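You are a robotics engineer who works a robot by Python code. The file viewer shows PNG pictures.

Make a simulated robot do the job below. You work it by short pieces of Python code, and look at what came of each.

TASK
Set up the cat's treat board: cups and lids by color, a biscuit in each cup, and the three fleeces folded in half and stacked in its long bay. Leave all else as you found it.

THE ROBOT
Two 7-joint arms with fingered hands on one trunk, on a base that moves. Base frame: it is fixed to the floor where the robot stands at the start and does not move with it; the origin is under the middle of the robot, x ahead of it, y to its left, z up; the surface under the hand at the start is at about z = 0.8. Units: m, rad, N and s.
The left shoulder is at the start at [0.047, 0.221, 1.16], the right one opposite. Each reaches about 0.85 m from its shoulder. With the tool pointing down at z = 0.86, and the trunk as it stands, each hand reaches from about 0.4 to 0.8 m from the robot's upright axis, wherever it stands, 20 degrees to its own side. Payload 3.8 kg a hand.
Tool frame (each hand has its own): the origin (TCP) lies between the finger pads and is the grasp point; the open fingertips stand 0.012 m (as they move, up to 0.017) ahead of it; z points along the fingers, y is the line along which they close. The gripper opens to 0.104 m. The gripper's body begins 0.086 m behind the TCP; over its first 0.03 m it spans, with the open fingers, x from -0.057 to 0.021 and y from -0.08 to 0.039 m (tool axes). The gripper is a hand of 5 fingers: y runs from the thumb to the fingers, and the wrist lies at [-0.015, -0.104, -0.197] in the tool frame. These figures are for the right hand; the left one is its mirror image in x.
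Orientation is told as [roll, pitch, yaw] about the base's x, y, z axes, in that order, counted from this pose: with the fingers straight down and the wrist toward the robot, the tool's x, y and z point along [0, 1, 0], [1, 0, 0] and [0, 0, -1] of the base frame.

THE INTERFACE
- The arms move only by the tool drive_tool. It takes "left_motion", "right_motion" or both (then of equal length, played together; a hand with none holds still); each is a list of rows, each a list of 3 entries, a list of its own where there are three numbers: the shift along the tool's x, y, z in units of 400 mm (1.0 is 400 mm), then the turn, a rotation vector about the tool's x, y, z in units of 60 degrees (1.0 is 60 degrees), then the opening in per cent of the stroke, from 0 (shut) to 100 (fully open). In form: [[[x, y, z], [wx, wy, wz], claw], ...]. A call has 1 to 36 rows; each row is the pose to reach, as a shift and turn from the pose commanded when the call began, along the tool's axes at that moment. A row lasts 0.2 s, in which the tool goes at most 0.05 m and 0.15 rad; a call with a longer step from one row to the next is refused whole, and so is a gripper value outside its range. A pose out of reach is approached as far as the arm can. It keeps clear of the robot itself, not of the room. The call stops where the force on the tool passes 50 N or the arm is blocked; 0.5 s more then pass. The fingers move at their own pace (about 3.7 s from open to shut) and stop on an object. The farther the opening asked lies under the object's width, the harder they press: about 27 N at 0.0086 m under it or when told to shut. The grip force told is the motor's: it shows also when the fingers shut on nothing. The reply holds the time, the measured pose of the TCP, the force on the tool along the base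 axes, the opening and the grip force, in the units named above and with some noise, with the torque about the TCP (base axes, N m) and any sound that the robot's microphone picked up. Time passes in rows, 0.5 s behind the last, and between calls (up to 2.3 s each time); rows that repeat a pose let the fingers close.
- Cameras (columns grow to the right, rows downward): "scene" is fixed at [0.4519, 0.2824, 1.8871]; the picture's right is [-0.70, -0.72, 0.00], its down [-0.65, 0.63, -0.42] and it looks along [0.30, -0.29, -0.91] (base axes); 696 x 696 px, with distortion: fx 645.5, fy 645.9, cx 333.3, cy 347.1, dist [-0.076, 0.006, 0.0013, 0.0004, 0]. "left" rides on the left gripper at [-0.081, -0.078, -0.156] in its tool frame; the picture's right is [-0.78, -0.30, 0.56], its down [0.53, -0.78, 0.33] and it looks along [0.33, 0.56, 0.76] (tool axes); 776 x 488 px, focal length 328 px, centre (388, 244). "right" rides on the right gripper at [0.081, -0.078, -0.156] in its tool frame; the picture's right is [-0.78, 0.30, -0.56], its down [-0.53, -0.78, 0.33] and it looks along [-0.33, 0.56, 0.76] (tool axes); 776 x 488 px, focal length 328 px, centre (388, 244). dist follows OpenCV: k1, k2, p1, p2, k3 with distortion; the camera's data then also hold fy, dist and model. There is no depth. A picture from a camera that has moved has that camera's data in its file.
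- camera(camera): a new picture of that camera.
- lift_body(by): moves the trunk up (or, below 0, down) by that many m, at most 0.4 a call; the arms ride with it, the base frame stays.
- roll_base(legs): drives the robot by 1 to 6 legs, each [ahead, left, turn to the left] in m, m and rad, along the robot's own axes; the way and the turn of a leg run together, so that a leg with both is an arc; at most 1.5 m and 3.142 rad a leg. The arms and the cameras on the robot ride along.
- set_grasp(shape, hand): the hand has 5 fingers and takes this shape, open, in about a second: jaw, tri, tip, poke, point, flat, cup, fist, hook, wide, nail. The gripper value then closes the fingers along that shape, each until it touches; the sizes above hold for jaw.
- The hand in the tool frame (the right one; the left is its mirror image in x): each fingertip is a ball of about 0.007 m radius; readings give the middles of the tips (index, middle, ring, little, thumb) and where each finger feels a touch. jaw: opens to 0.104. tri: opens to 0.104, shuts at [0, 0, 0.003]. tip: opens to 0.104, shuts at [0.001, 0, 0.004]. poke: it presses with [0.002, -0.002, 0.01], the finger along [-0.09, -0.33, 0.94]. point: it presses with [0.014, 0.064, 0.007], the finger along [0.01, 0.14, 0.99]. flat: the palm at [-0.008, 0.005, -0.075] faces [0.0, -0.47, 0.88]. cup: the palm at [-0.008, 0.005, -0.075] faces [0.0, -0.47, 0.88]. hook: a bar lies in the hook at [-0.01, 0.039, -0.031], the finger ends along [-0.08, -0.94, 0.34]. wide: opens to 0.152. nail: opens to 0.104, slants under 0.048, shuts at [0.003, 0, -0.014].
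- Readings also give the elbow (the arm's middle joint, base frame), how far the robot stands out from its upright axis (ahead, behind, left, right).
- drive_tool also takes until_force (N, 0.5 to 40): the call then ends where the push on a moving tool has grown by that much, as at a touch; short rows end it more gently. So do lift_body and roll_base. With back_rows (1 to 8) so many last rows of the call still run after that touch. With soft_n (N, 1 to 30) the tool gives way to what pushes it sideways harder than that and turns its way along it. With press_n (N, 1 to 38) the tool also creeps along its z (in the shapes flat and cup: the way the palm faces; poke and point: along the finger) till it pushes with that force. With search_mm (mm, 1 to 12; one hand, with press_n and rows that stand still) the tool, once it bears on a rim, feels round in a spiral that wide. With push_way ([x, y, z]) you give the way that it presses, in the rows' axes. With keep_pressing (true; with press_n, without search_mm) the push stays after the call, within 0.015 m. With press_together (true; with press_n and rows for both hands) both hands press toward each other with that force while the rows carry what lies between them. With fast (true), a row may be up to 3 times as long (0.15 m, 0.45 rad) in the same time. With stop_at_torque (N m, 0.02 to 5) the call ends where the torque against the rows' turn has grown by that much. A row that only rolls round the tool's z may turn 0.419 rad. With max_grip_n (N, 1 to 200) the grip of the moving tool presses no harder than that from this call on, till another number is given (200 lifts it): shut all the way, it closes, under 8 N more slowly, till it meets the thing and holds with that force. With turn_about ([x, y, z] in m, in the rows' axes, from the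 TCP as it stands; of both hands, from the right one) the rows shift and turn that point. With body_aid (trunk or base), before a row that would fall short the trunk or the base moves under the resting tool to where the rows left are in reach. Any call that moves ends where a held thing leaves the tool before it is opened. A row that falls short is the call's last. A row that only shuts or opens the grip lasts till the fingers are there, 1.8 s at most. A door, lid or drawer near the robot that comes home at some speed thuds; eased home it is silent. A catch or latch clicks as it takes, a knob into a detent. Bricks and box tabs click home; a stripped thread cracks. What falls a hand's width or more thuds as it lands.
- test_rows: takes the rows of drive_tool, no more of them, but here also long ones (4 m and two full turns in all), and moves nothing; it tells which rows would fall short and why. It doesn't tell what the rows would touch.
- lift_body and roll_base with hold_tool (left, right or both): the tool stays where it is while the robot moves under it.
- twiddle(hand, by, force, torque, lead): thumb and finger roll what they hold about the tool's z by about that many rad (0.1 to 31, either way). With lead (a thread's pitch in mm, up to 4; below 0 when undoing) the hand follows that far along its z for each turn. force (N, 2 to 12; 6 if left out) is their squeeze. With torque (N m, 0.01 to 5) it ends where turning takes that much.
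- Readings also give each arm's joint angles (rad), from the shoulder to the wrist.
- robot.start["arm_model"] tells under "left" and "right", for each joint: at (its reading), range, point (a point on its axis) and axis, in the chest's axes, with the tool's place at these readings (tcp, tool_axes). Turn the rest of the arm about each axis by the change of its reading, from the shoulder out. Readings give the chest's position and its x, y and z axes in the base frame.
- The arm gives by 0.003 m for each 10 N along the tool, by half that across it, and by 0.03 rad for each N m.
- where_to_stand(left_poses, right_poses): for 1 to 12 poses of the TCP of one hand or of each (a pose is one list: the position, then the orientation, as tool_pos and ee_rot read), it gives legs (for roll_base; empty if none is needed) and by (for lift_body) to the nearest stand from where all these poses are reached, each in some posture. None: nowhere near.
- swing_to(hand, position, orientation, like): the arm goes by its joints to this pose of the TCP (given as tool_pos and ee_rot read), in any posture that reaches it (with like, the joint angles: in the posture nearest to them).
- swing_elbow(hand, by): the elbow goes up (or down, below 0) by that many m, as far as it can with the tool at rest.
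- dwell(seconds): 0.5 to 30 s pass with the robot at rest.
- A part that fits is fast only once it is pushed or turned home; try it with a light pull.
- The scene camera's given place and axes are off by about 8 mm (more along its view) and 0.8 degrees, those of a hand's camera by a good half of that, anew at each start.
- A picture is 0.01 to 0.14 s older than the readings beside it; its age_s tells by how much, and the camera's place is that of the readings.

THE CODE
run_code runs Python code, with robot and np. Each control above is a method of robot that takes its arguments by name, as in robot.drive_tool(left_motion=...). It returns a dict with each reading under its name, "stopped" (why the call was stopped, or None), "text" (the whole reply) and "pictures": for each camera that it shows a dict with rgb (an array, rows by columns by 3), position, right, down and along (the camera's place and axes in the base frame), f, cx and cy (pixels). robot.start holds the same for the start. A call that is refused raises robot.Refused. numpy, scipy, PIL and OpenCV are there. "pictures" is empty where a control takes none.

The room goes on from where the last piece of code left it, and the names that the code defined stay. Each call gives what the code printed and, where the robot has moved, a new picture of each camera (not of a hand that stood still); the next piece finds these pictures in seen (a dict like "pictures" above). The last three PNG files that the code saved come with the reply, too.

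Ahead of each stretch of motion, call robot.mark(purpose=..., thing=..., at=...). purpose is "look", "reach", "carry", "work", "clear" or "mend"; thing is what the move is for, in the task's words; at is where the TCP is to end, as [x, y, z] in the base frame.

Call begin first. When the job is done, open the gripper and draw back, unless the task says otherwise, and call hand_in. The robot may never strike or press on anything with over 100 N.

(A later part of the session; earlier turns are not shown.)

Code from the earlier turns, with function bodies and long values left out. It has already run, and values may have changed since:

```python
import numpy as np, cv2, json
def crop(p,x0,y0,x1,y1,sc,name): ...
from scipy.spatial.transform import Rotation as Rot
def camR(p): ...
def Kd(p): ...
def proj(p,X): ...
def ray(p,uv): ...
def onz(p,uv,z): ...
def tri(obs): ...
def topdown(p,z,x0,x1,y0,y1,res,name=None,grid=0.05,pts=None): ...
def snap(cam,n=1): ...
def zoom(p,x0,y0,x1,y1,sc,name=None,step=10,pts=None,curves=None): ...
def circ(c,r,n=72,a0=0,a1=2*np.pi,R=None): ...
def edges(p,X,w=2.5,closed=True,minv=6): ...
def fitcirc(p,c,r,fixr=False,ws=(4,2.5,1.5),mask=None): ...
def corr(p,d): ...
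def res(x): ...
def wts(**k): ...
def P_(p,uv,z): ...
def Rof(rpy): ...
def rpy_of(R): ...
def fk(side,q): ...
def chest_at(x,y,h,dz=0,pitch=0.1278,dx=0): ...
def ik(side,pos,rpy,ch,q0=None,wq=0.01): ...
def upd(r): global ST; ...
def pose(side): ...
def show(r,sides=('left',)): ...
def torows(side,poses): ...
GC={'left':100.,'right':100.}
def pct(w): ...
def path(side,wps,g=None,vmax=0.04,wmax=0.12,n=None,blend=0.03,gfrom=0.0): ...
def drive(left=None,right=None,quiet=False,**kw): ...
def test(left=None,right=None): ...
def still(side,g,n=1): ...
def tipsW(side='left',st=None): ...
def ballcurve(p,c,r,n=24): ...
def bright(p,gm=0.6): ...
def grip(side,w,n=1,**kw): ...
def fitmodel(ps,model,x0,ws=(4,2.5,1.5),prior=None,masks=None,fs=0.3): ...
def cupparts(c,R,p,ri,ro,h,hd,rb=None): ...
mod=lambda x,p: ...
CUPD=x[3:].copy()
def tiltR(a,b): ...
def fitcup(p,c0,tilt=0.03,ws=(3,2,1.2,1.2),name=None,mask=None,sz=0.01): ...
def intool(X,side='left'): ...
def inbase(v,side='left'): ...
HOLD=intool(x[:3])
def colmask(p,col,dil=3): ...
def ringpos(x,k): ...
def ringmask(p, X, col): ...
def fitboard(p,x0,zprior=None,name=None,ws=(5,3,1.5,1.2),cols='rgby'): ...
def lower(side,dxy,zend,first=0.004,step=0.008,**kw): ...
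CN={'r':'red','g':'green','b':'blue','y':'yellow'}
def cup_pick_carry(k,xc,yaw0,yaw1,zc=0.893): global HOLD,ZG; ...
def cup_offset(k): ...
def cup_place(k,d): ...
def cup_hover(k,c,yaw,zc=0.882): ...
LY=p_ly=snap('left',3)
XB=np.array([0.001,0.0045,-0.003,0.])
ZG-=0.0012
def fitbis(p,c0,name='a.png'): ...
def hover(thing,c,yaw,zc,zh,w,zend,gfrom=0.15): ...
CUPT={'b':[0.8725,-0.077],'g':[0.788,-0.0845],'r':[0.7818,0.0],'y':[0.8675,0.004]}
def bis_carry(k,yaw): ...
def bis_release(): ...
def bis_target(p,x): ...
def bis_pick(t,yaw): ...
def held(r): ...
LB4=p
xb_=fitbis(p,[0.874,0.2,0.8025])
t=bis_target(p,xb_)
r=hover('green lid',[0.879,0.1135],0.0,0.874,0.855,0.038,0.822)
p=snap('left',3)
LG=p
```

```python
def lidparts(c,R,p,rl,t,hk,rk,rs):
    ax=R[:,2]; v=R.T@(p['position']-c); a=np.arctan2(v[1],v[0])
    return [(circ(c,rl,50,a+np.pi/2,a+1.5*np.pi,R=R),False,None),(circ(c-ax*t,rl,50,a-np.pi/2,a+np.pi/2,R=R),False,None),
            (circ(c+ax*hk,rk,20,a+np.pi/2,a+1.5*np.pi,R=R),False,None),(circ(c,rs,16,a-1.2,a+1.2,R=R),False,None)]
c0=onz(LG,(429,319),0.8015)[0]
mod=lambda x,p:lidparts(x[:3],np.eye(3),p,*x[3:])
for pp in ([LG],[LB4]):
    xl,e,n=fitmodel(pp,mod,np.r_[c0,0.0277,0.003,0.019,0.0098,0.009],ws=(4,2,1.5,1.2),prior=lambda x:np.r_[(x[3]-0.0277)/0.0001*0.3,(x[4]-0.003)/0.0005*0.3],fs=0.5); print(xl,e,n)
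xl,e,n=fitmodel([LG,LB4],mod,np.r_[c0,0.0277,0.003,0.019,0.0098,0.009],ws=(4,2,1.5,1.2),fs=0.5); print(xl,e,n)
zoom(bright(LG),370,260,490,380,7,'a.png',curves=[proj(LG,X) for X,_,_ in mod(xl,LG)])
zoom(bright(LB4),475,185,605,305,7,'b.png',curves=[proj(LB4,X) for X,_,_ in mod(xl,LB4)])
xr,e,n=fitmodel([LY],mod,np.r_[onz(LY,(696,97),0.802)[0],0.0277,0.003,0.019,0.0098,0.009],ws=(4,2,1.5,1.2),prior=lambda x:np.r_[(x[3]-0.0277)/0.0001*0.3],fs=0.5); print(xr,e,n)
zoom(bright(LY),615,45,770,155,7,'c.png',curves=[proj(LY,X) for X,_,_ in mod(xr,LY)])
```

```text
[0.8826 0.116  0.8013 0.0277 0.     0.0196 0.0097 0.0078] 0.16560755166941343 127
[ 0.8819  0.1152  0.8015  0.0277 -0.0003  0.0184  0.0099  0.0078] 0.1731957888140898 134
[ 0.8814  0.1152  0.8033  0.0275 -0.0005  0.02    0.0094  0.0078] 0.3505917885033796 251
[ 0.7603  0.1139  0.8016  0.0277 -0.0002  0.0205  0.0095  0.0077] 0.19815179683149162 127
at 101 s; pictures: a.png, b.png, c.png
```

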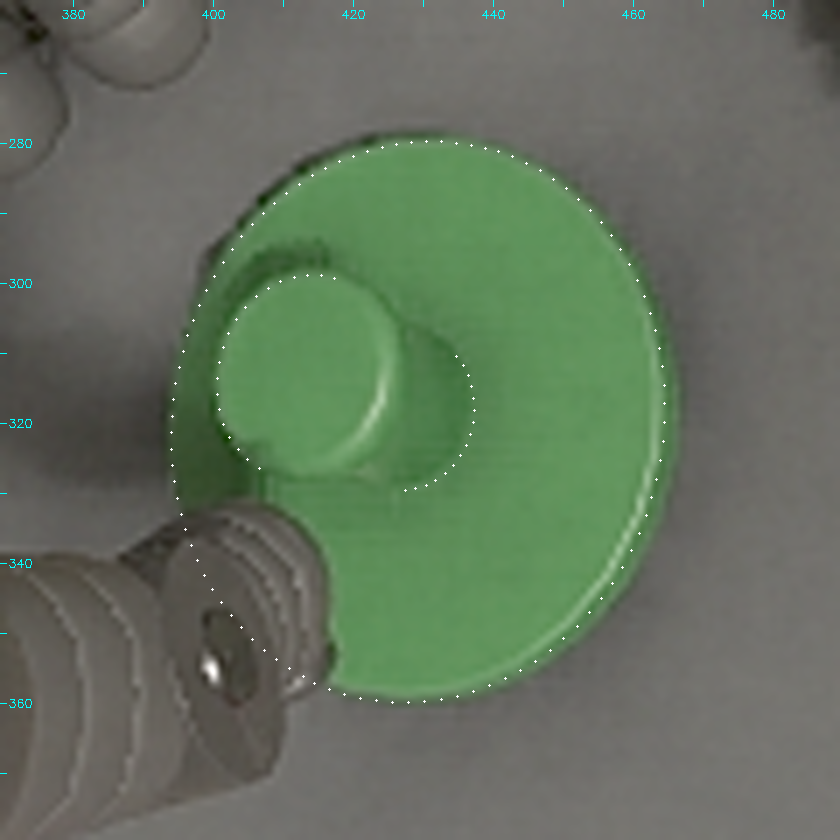

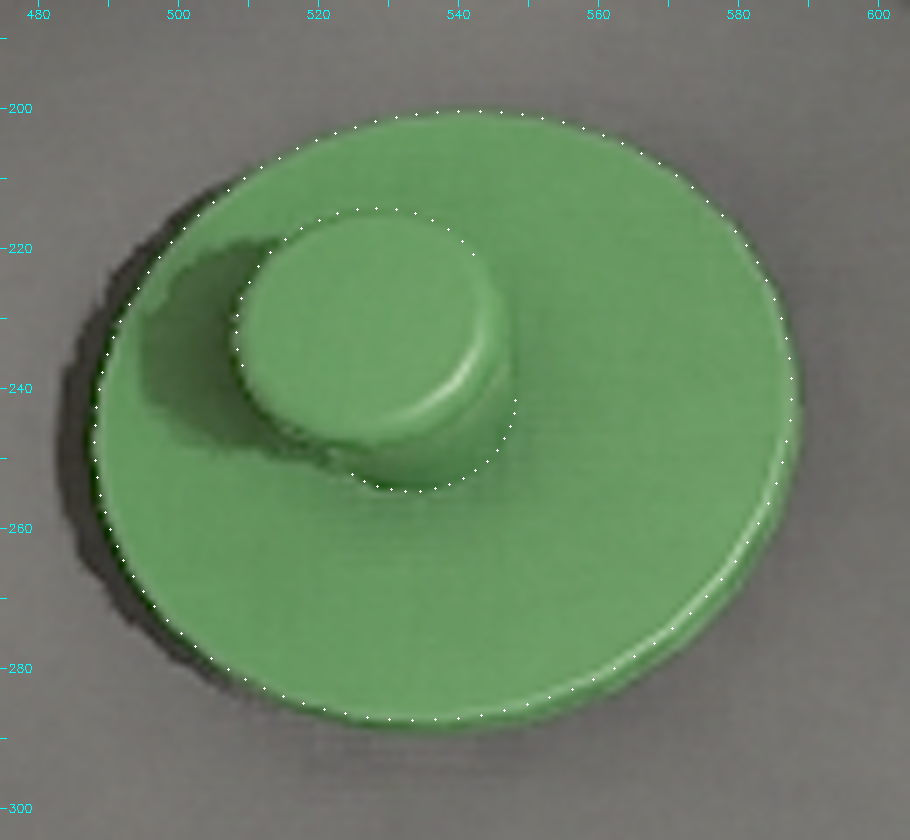

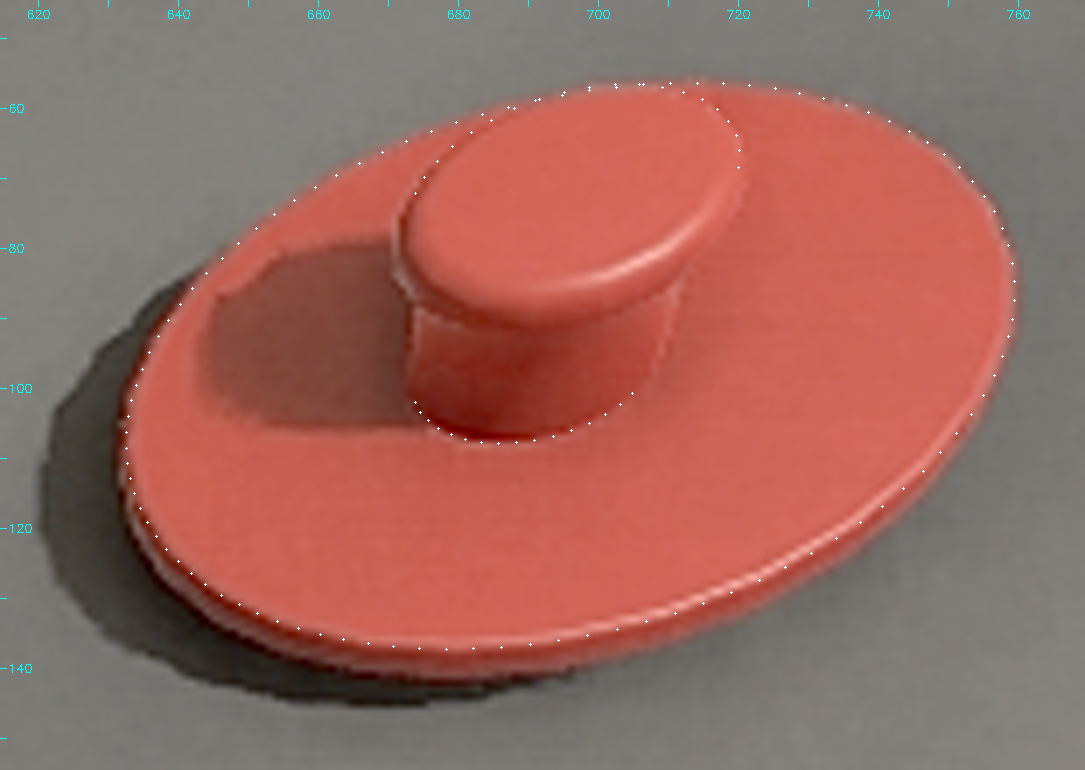

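```python
LIDD=(0.0277,0.0,0.0200,0.0096,0.0078)
def lidmodel(x,p,col):
    parts=lidparts(x[:3],tiltR(x[3],x[4]),p,*LIDD); m=colmask(p,col,0); H,W=m.shape; out=[]
    for i,(X,cl,_) in enumerate(parts):
        c=x[:3] if i!=2 else x[:3]+tiltR(x[3],x[4])[:,2]*LIDD[2]
        Y=X-(X-c)/np.linalg.norm(X-c,axis=1,keepdims=True)*0.002; u=proj(p,Y).round().astype(int)
        out.append((X,cl,m[np.clip(u[:,1],0,H-1),np.clip(u[:,0],0,W-1)]))
    return out
def fitlid(p,c0,col,tilt=0.05,t0=(0,0),ws=(4,2.5,1.5,1.2),name=None,sz=0.003):
    x=np.r_[c0,t0]
    for w in ws:
        km=[k for _,_,k in lidmodel(x,p,col)]
        mod=lambda x,p:[(X,cl,k) for (X,cl,_),k in zip(lidparts(x[:3],tiltR(x[3],x[4]),p,*LIDD),km)]
        x,e,n=fitmodel([p],mod,x,ws=(w,),prior=lambda x:np.r_[(x[3:5]-t0)/tilt*0.3,(x[2]-c0[2])/sz*0.3],fs=0.5 if w<2 else 1.5)
    if name:
        u=proj(p,x[:3])[0].astype(int); zoom(bright(p),u[0]-75,u[1]-75,u[0]+85,u[1]+75,6,name,curves=[proj(p,X[k]) for X,_,k in mod(x,p)])
    print('lid',x,round(e,2),n); return x
def lid_pick(k,xl,yaw):
    global HOLD,ZG,HT
    p=snap('left'); v=xl[:3]-p['position']; c=xl[:3]+v*((0.8015-xl[2])/v[2])
    t=c-Rof([0,0,yaw])@np.array([0.002,0.0045,0]); t[2]=0.8212
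    robot.mark(purpose='reach',thing=CN[k]+' lid',at=t.tolist())
    pl=path('left',[(t,[0,0,yaw])],vmax=0.016); pl+=[(pl[-1][0],pl[-1][1],0.0)]
    r=drive(left=pl,max_grip_n=8); print(r['left_fingertips'])
    ZG=pose('left')[0][2]
    x=fitlid(snap('left',3),c,k,name='a.png'); HOLD=intool(x[:3]); print('hold',HOLD); return x
xl=fitlid(LG,[0.8826,0.116,0.8015],'g',tilt=0.003)
x=lid_pick('g',xl,0.0)
```

```text
lid [ 0.8827  0.1161  0.8011  0.0017 -0.0019] 0.17 122
t 104.4 stopped: None
  left pos [0.8774, 0.1133, 0.8223] rot [0.0, 0.0, 0.004] F [-0.1, -0.2, 0.0] w 0.0066 gf 6.0 elbow [0.4648, 0.2441, 1.035]
  # left_touch: [[-0.0062, 0.0045, 0.0031], [0.005, 0.0049, 0.004], -, -, [-0.0002, -0.0101, 0.0015]]
  # left joints allow a turn about the tool's z of: [0.873, -1.222]
[[-0.0089, 0.008, 0.0043], [0.0077, 0.0086, 0.004], [0.025, -0.0064, -0.0595], [0.0357, -0.0076, -0.0646], [0.0011, -0.0152, 0.0029]]
lid [ 0.8809  0.1173  0.8018 -0.0169  0.046 ] 0.22 90
hold [0.004  0.0035 0.0205]
at 104 s; pictures: scene, left, a.png
```

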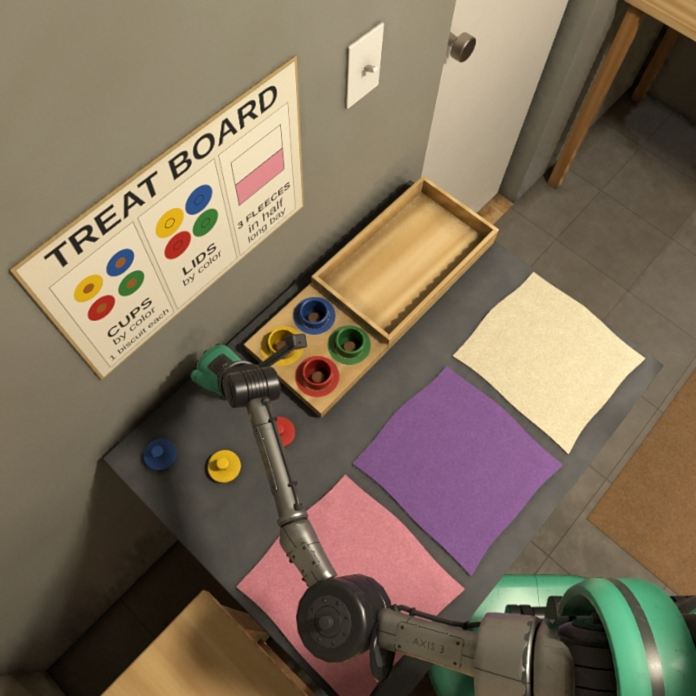

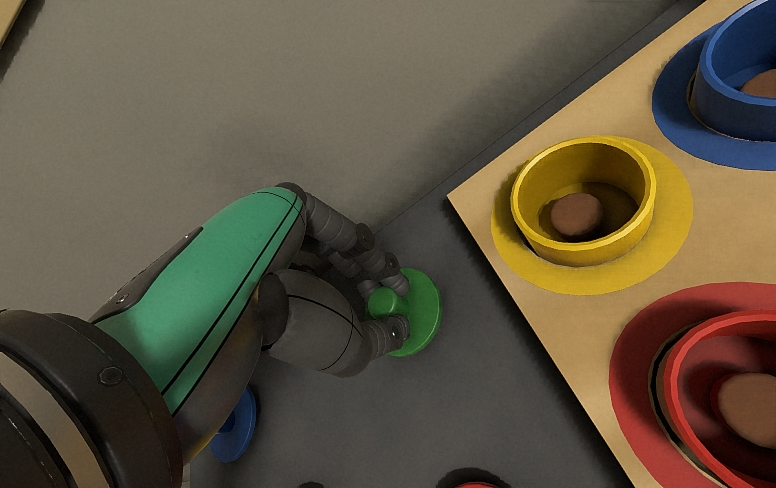

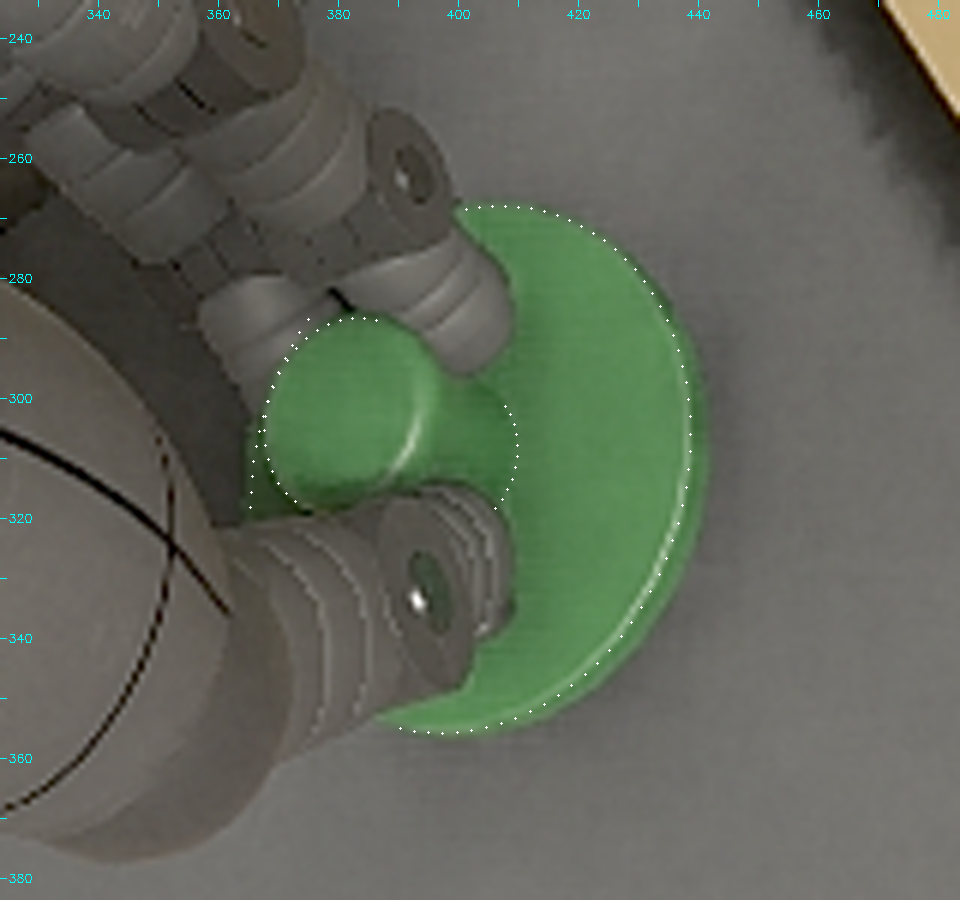

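```python
CUPC={'g':[0.7911,-0.0826],'r':[0.7858,0.0003],'y':[0.8715,0.0055],'b':[0.8774,-0.0772]}
def lid_carry(k,yaw,zc=0.892,via=None):
    t=np.r_[CUPC[k],0]-Rof([0,0,yaw])@HOLD; t[2]=ZG+0.0457+0.014
    robot.mark(purpose='carry',thing=CN[k]+' lid',at=[t[0],t[1],ZG+0.040])
    p0=pose('left')[0]
    pl=path('left',[([p0[0],p0[1],zc],None)]+([(via,None)] if via is not None else [])+[([t[0],t[1],zc],[0,0,yaw]),(t,[0,0,yaw])],vmax=0.032,blend=0.022)
    tt=test(left=pl); assert tt.startswith('every'),tt
    return drive(left=pl)
r=lid_carry('g',-0.2)
p=snap('left',3); xl=fitlid(p,inbase(HOLD),'g',name='a.png'); print(intool(xl[:3]))
xb,e,n=fitboard(p,XB,name='b.png'); print(xb,e,n,ringpos(xb,'g'))
```

```text
t 107.3 stopped: None
  left pos [0.7869, -0.0856, 0.8814] rot [0.003, 0.003, -0.2] F [0.2, -0.1, -0.3] w 0.0066 gf 8.0 elbow [0.4781, 0.1941, 1.0149]
  # left_touch: [[-0.0058, 0.0051, 0.0037], [0.006, 0.0045, 0.0038], -, -, [-0.0003, -0.0089, 0.0023]]
  # left joints allow a turn about the tool's z of: [1.745, -1.396]
lid [ 0.7875 -0.0843  0.8663  0.0167  0.0478] 0.28 72
[0.0013 0.0004 0.0151]
[ 0.0022  0.0039 -0.0033 -0.0005] 0.18635558839612792 142 [ 0.791  -0.0826  0.8197]
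at 107 s; pictures: scene, left, a.png, b.png
```

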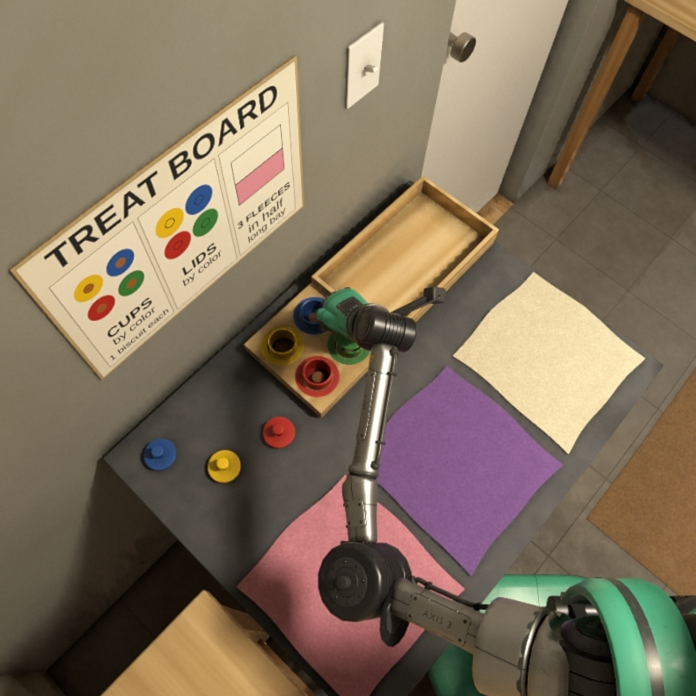

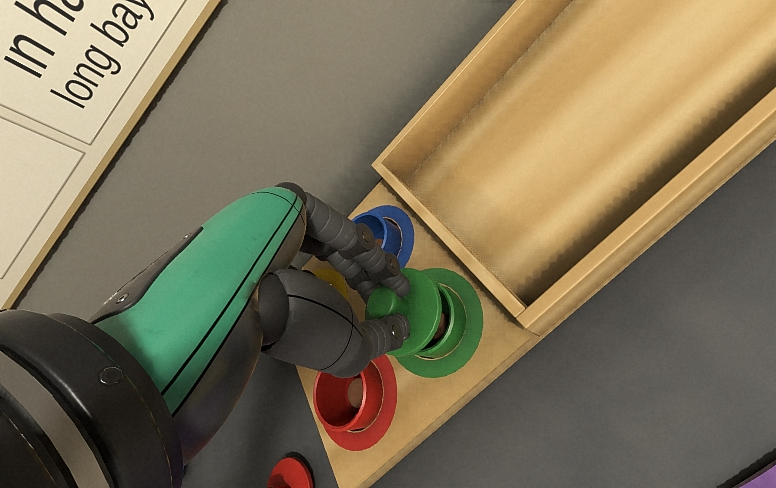

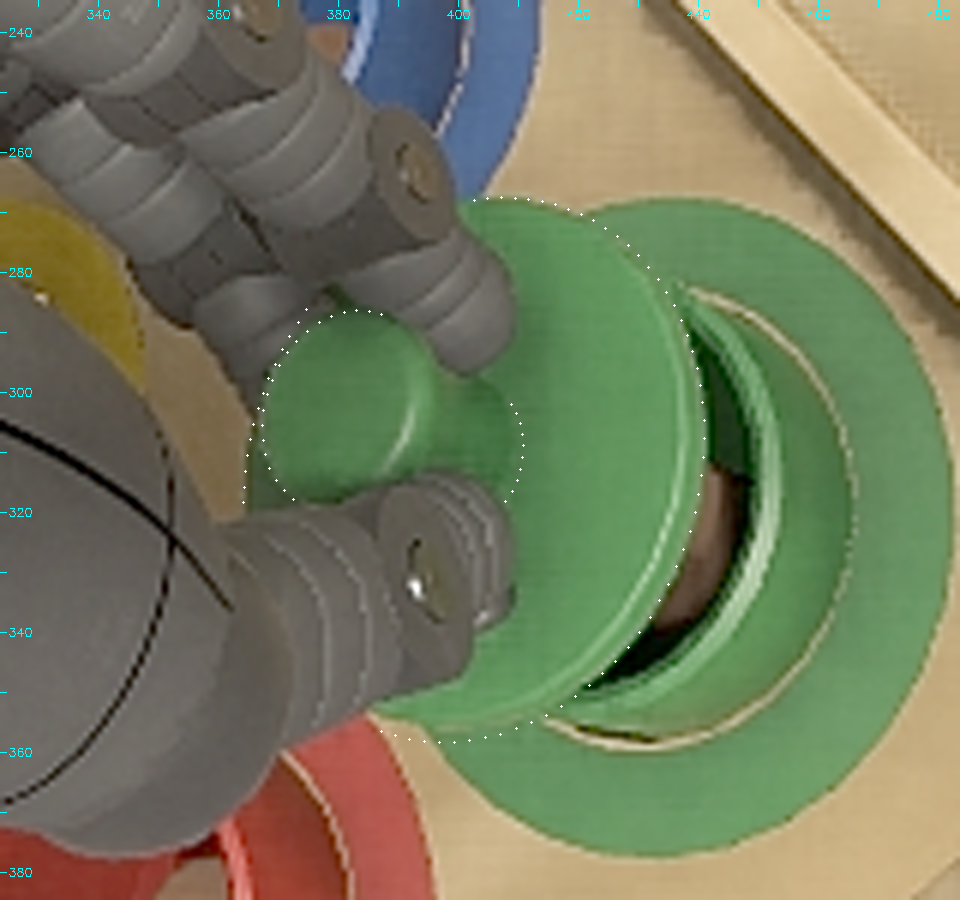

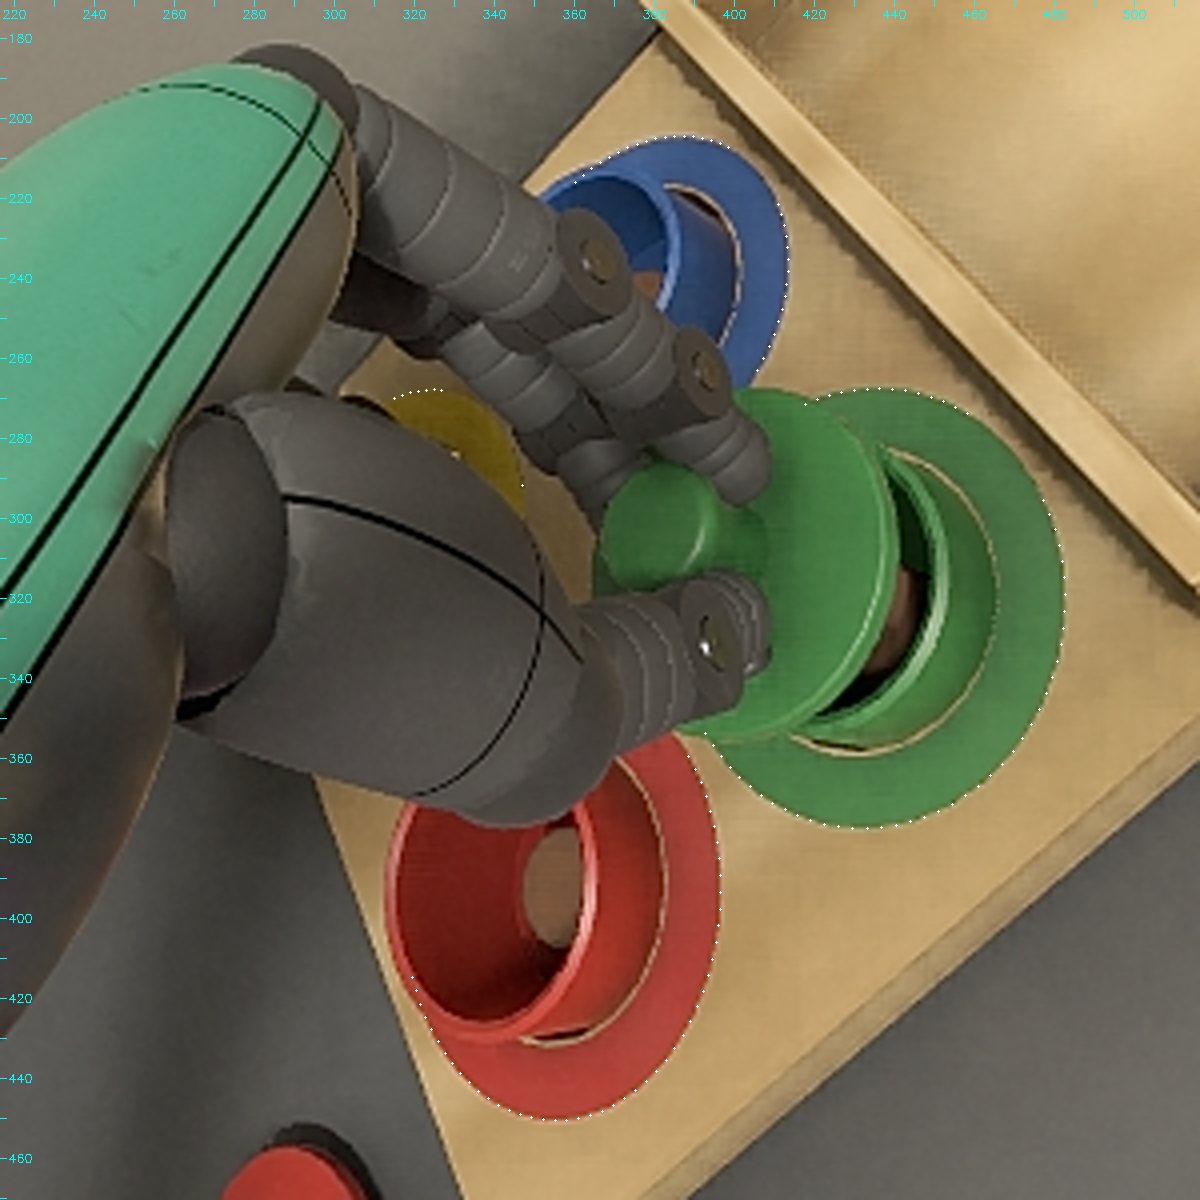

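```python
def lidparts(c,R,p,rl,t,hk,rk,rs):
    ax=R[:,2]; v=R.T@(p['position']-c); a=np.arctan2(v[1],v[0])
    return [(circ(c,rl,50,a+np.pi/2,a+1.5*np.pi,R=R),False,None),(circ(c-ax*t,rl,50,a-np.pi/2,a+np.pi/2,R=R),False,None),
            (circ(c+ax*hk,rk,20,a+np.pi/2,a+1.5*np.pi,R=R),False,None),(circ(c,rs,16,a-1.2,a+1.2,R=R),False,None)]
LIDD=(0.0277,0.003,0.0200,0.0096,0.0078)
xt=fitlid(LG,[0.8826,0.116,0.8015],'g',tilt=0.003,ws=(1.2,1.0,1.0),name='c.png')
xl=fitlid(p,inbase(HOLD),'g',t0=(0,0.046),ws=(1.2,1.0,1.0),name='a.png',sz=0.0005); print(intool(xl[:3]))
def fitrim(p,c0,name=None,half=1.0):
    v=p['position']-c0; a=np.arctan2(v[1],v[0])
    mod=lambda x,p:[(circ([x[0],x[1],c0[2]],CUPD[0],40,a-half,a+half),False,None),(circ([x[0],x[1],c0[2]],CUPD[1],40,a-half,a+half),False,None)]
    x,e,n=fitmodel([p],mod,c0[:2],ws=(1.5,1.2,1.0))
    if name:
        u=proj(p,c0)[0].astype(int); zoom(bright(p),u[0]-75,u[1]-75,u[0]+85,u[1]+75,6,name,curves=[proj(p,X) for X,_,k in mod(x,p)])
    print('rim',x,round(e,2),n,'off ring',x-c0[:2]); return np.r_[x,c0[2]]
cr=fitrim(p,ringpos(xb,'g')+[0,0,0.0178],'b.png')
xr,e,n=fitcup(p,ringpos(xb,'r')+[0,0,0.0178],tilt=0.003,ws=(2,1.5,1.2)); print('red',xr,xr[:3]-ringpos(xb,'r'))
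```

```text
lid [ 0.8831  0.1165  0.8003  0.0026 -0.0038] 0.18 98
lid [ 0.7905 -0.0827  0.8625 -0.0039  0.033 ] 0.2 82
[0.0035 0.0031 0.0189]
rim [ 0.7911 -0.0832] 0.16 54 off ring [ 0.0001 -0.0006]
red [0.788  0.0011 0.8377 0.0085 0.0048] [0.0009 0.0001 0.018 ]
at 107 s; pictures: c.png, a.png, b.png
```

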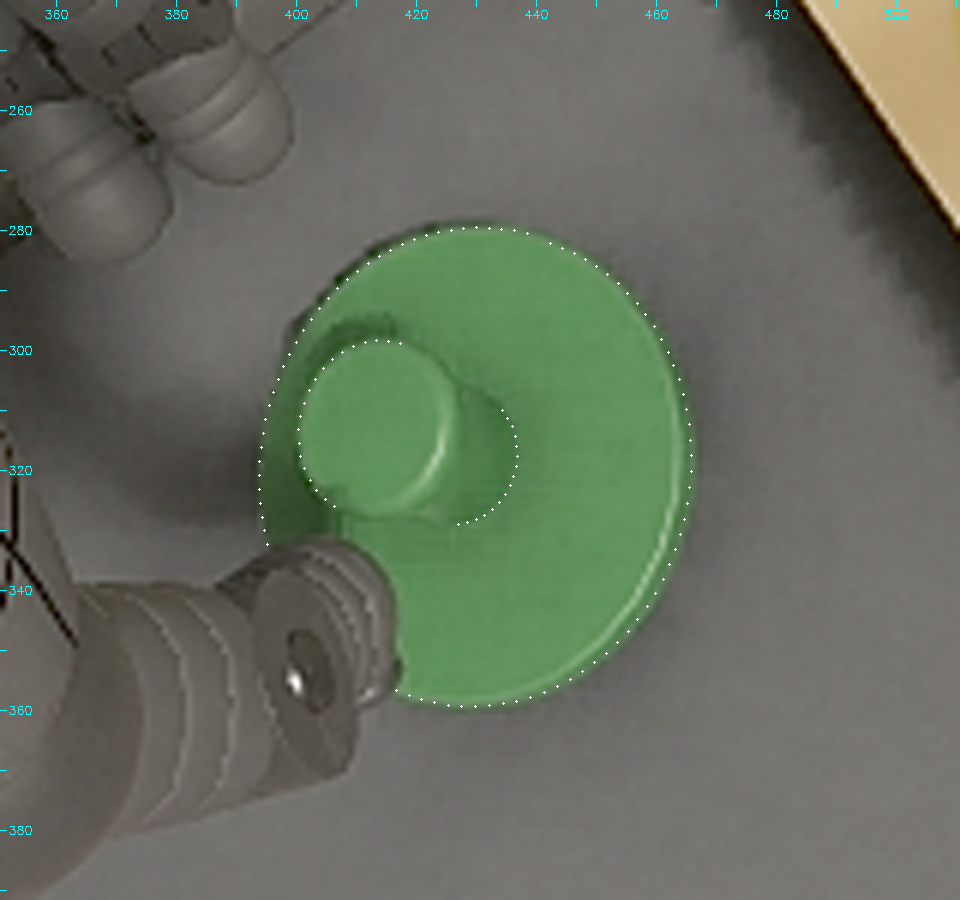

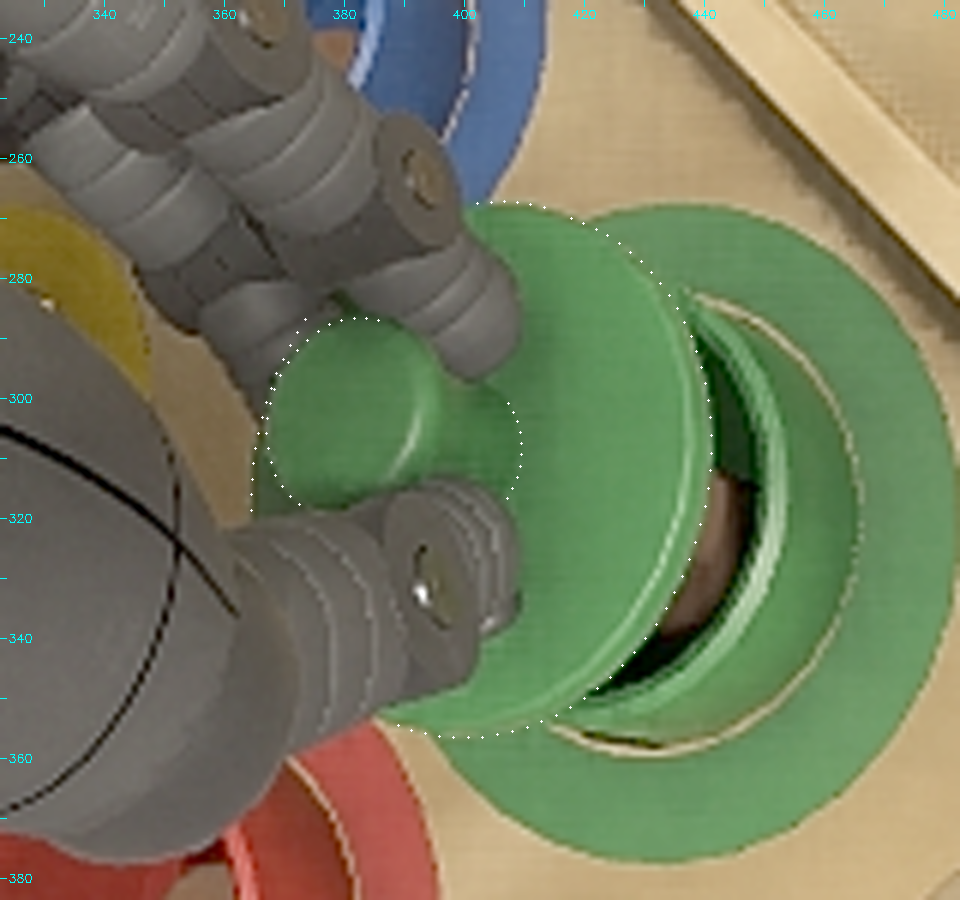

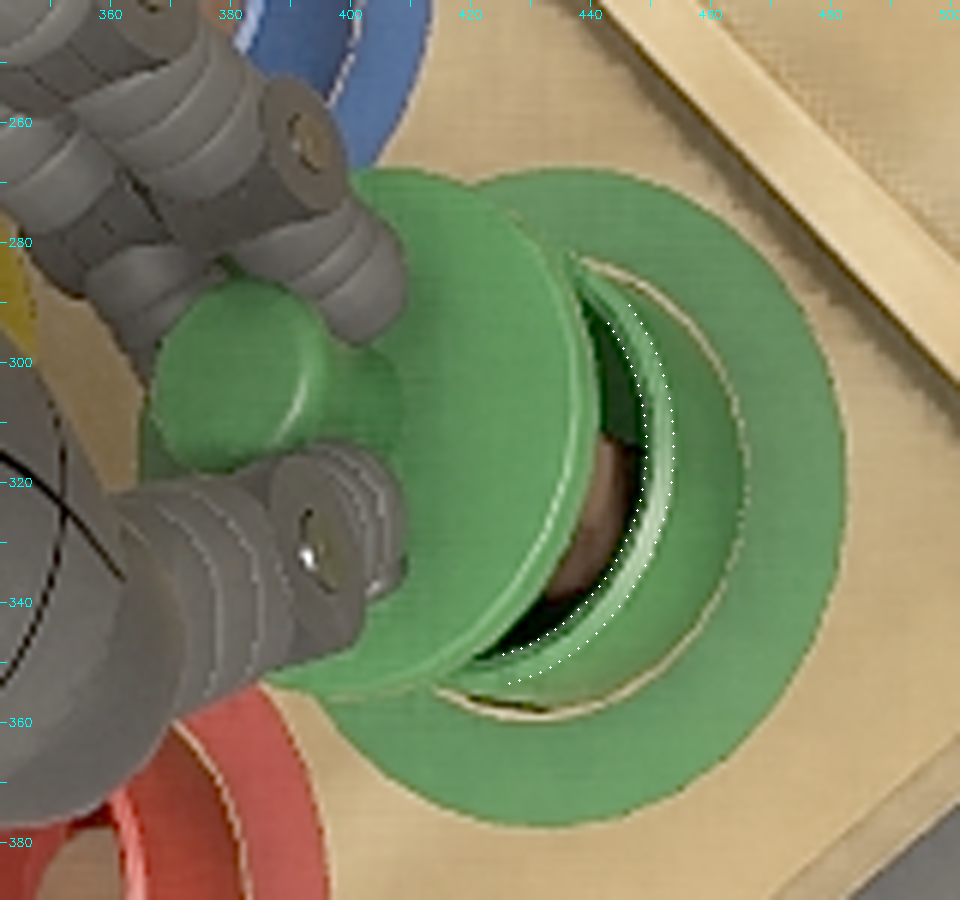

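```python
def lid_lower(k,d,tilt,zend,force=5):
    p0,R=pose('left'); c=inbase(HOLD); dR=Rot.from_rotvec([-tilt[0],-tilt[1],0]).as_matrix()
    q=c+dR@(p0-c)+np.r_[d,0]; R2=dR@R; g=GC['left']
    robot.mark(purpose='carry',thing=CN[k]+' lid',at=[q[0],q[1],zend])
    zs=[p0[2]-0.004,p0[2]-0.009]+list(np.linspace(p0[2]-0.013,zend,3))
    return drive(left=[(np.r_[q[:2],z],R2,g) for z in zs],until_force=force)
r=lid_lower('g',[-0.0002,-0.001],[0,0.035],ZG+0.037)
p=snap('left',3); xb,e,n=fitboard(p,XB); print(xb,e,n,ringpos(xb,'g'))
xl=fitlid(p,inbase(HOLD),'g',ws=(1.5,1.2,1.0),name='a.png',sz=0.001); print(intool(xl[:3]),xl[:3]-ringpos(xb,'g'))
```

```text
t 108.7 stopped: None
  left pos [0.7858, -0.0867, 0.8617] rot [0.007, -0.035, -0.203] F [-0.5, 1.0, 4.1] w 0.0066 gf 8.1 elbow [0.471, 0.199, 1.0068]
  # left_touch: [[-0.0051, 0.0056, 0.0028], [0.0056, 0.0052, 0.0037], -, -, [-0.0006, -0.0121, 0.0044]]
  # left joints allow a turn about the tool's z of: [1.745, -1.745]
[ 0.0023  0.0043 -0.0027 -0.0007] 0.16394541074631797 136 [ 0.7911 -0.0822  0.8203]
lid [ 0.7906 -0.0833  0.8429 -0.0126 -0.002 ] 0.26 56
[0.0041 0.0034 0.019 ] [-0.0005 -0.0011  0.0225]
at 109 s; pictures: scene, left, a.png
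```

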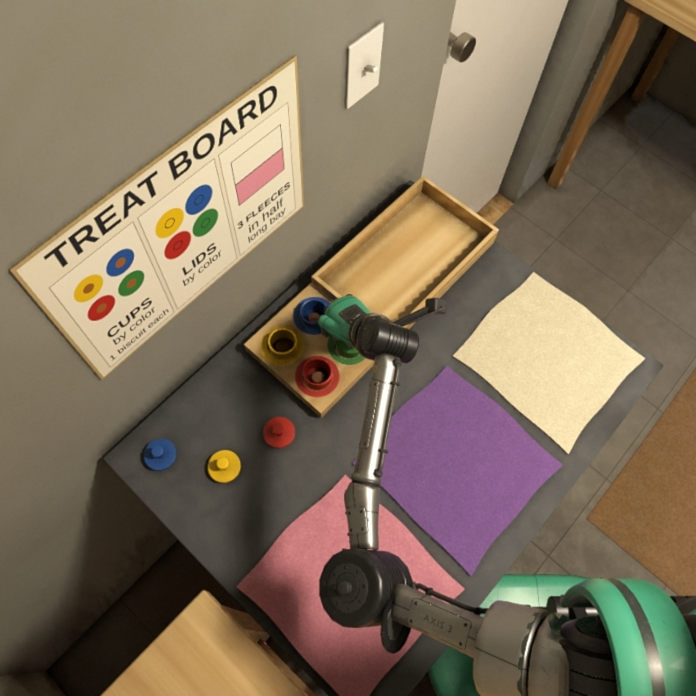

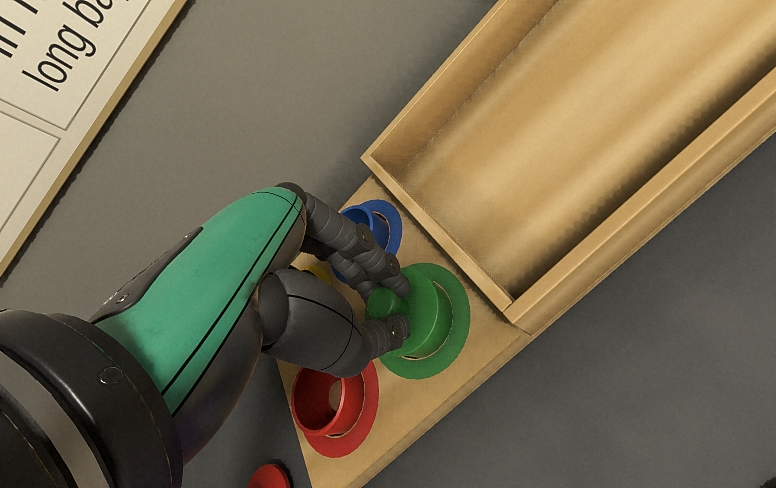

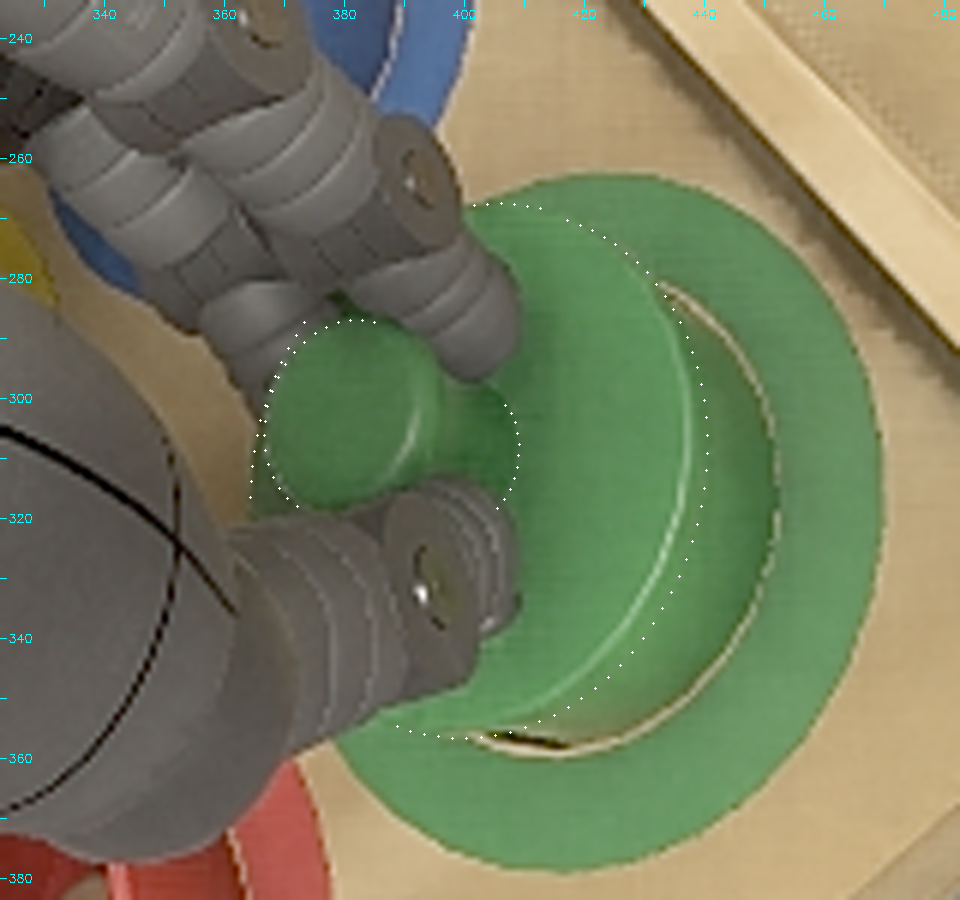

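```python
def lid_release(k):
    robot.mark(purpose='clear',thing=CN[k]+' lid',at=(pose('left')[0]+[0,0,0.03]).tolist())
    grip('left',0.036)
def lid_hover(k,c,yaw,zc=0.897):
    robot.mark(purpose='reach',thing=CN[k]+' lid',at=[c[0],c[1],0.822])
    p0=pose('left')[0]
    pl=path('left',[([p0[0],p0[1],zc+0.004],None),([c[0],c[1],zc-0.01],[0,0,yaw]),([c[0],c[1],0.855],[0,0,yaw])],g=pct(0.038),vmax=0.04,blend=0.02)
    t=test(left=pl); assert t.startswith('every'),t
    drive(left=pl)
    p=snap('left',3); m=colmask(p,k,0).astype(np.uint8); N,lab,stt,cen=cv2.connectedComponentsWithStats(m)
    u=proj(p,[c[0]+0.003,c[1]+0.002,0.8015])[0]; j=min([j for j in range(1,N) if stt[j,4]>1500],key=lambda j:np.linalg.norm(cen[j]-u))
    x0,y0,w,h=stt[j,:4]; c0=onz(p,(x0+w/2-1.3,y0+h/2-1),0.8012)[0]
    return fitlid(p,c0,k,tilt=0.003,ws=(2,1.5,1.2,1.0),name='a.png',sz=0.001)
lid_release('g')
xl=lid_hover('b',[0.868,0.288],0.2)
```

```text
t 110.8 stopped: None
  left pos [0.7858, -0.0869, 0.8612] rot [0.007, -0.033, -0.202] F [-0.4, -0.1, -0.2] w 0.0357 gf 0.1 elbow [0.471, 0.199, 1.0068]
  # left_mean force: [-0.17, 0.25, 0.59]
  # right_mean force: [-0.06, -0.33, 0.13]
  # left joints allow a turn about the tool's z of: [1.745, -1.92]
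t 114.3 stopped: None
  left pos [0.8675, 0.2886, 0.8532] rot [0.0, 0.0, 0.199] F [0.3, 0.0, -0.4] w 0.0364 gf 0.1 elbow [0.4332, 0.2922, 1.047]
  # left joints allow a turn about the tool's z of: [0.698, -1.222]
lid [ 0.8719  0.2921  0.7991  0.0003 -0.0014] 0.27 113
at 114 s; pictures: scene, left, a.png
```

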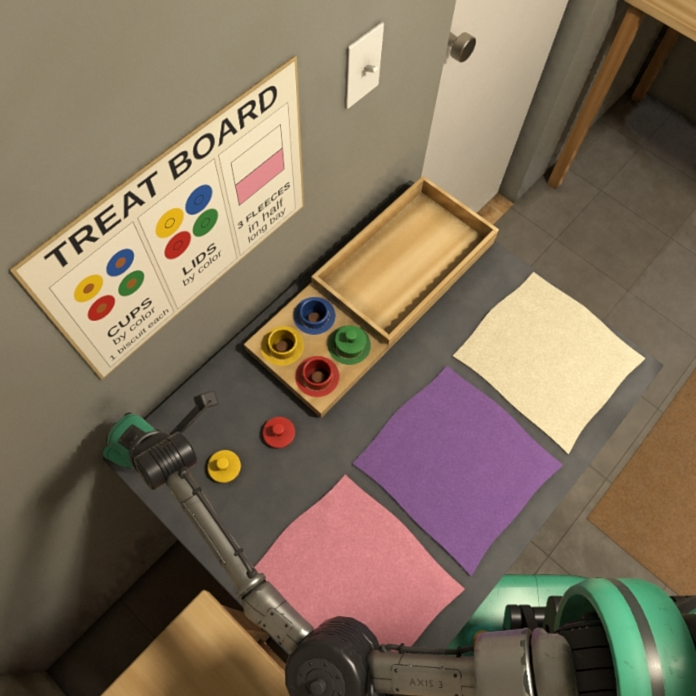

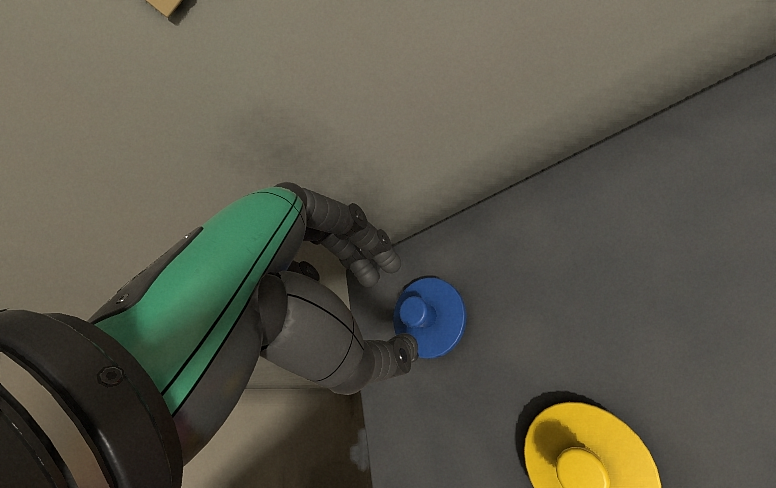

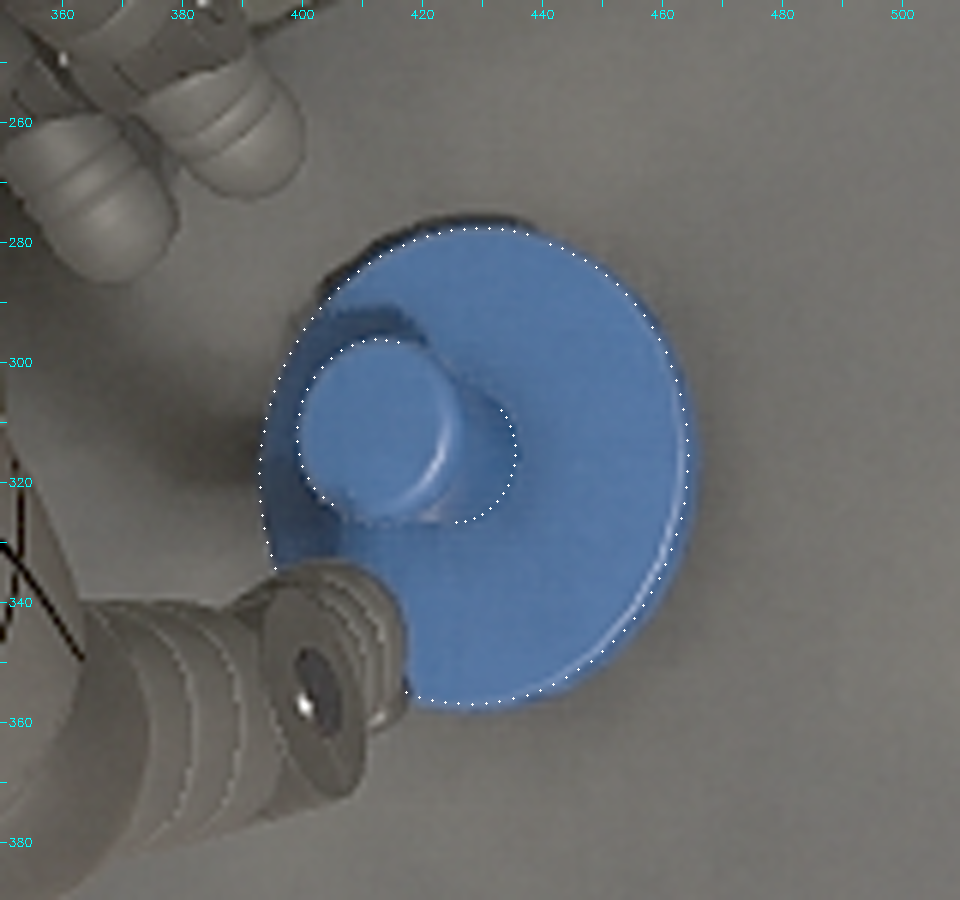

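```python
def lid_pick(k,xl,yaw):
    global HOLD,ZG,HT
    p=snap('left'); v=xl[:3]-p['position']; c=xl[:3]+v*((0.8015-xl[2])/v[2])
    t=c-Rof([0,0,yaw])@np.array([0.003,0.004,0]); t[2]=0.821
    robot.mark(purpose='reach',thing=CN[k]+' lid',at=t.tolist())
    pl=path('left',[(t,[0,0,yaw])],vmax=0.016); pl+=[(pl[-1][0],pl[-1][1],0.0)]
    r=drive(left=pl,max_grip_n=8); assert held(r) and 0.003<r['left_gripper_width']<0.012
    ZG=pose('left')[0][2]
    x=fitlid(snap('left',3),inbase([0.0038,0.0035,ZG-0.8018]),k,name='c.png',ws=(2,1.5,1.2,1.0),sz=0.0004,t0=(0,0.02)); HOLD=intool(x[:3]); HT=pose('left')[1].T@np.r_[x[3:],0]; print('hold',HOLD); return x
def lid_offset(k):
    p=snap('left',3); t0=(pose('left')[1]@HT)[:2]
    xl=fitlid(p,inbase(HOLD),k,t0=t0,tilt=0.02,ws=(1.2,1.0,1.0),name='a.png',sz=0.0002); print('in tool',intool(xl[:3]))
    xb,e,n=fitboard(p,XB); print('board',xb,round(e,2),n)
    cr=fitrim(p,ringpos(xb,k)+[0,0,0.0178],'b.png')
    c=0.5*(xl[:3]+inbase(HOLD)); d=(cr-c)[:2]; print('offset',d,'tilt',xl[3:],t0); return d,0.5*(xl[3:]+t0)
x=lid_pick('b',xl,0.2)
r=lid_carry('b',-0.2,zc=0.895); assert held(r)
d,tl=lid_offset('b')
```

```text
t 117.0 stopped: stopped in row 6 (left hand): the held thing left the tool; the commanded pose is now the measured one
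  left pos [0.8682, 0.2866, 0.8215] rot [0.0, -0.002, 0.199] F [0.5, 0.5, 1.0] w 0.0245 gf 0.0 elbow [0.434, 0.2851, 1.037]
  # left_touch: [[-0.0066, 0.018, 0.012], [0.0127, 0.0185, 0.0125], -, -, -]
  # left joints allow a turn about the tool's z of: [0.698, -1.222]
  # stopped in row 6 (left hand): the held thing left the tool; the commanded pose is now the measured one
Traceback (most recent call last):
  File "code40", line 17, in <module>
    x=lid_pick('b',xl,0.2)
  File "code40", line 8, in lid_pick
    r=drive(left=pl,max_grip_n=8); assert held(r) and 0.003<r['left_gripper_width']<0.012
                                          ^^^^^^^^^^^^^^^^^^^^^^^^^^^^^^^^^^^^^^^^^^^^^^^
AssertionError
at 117 s; pictures: scene, left
```

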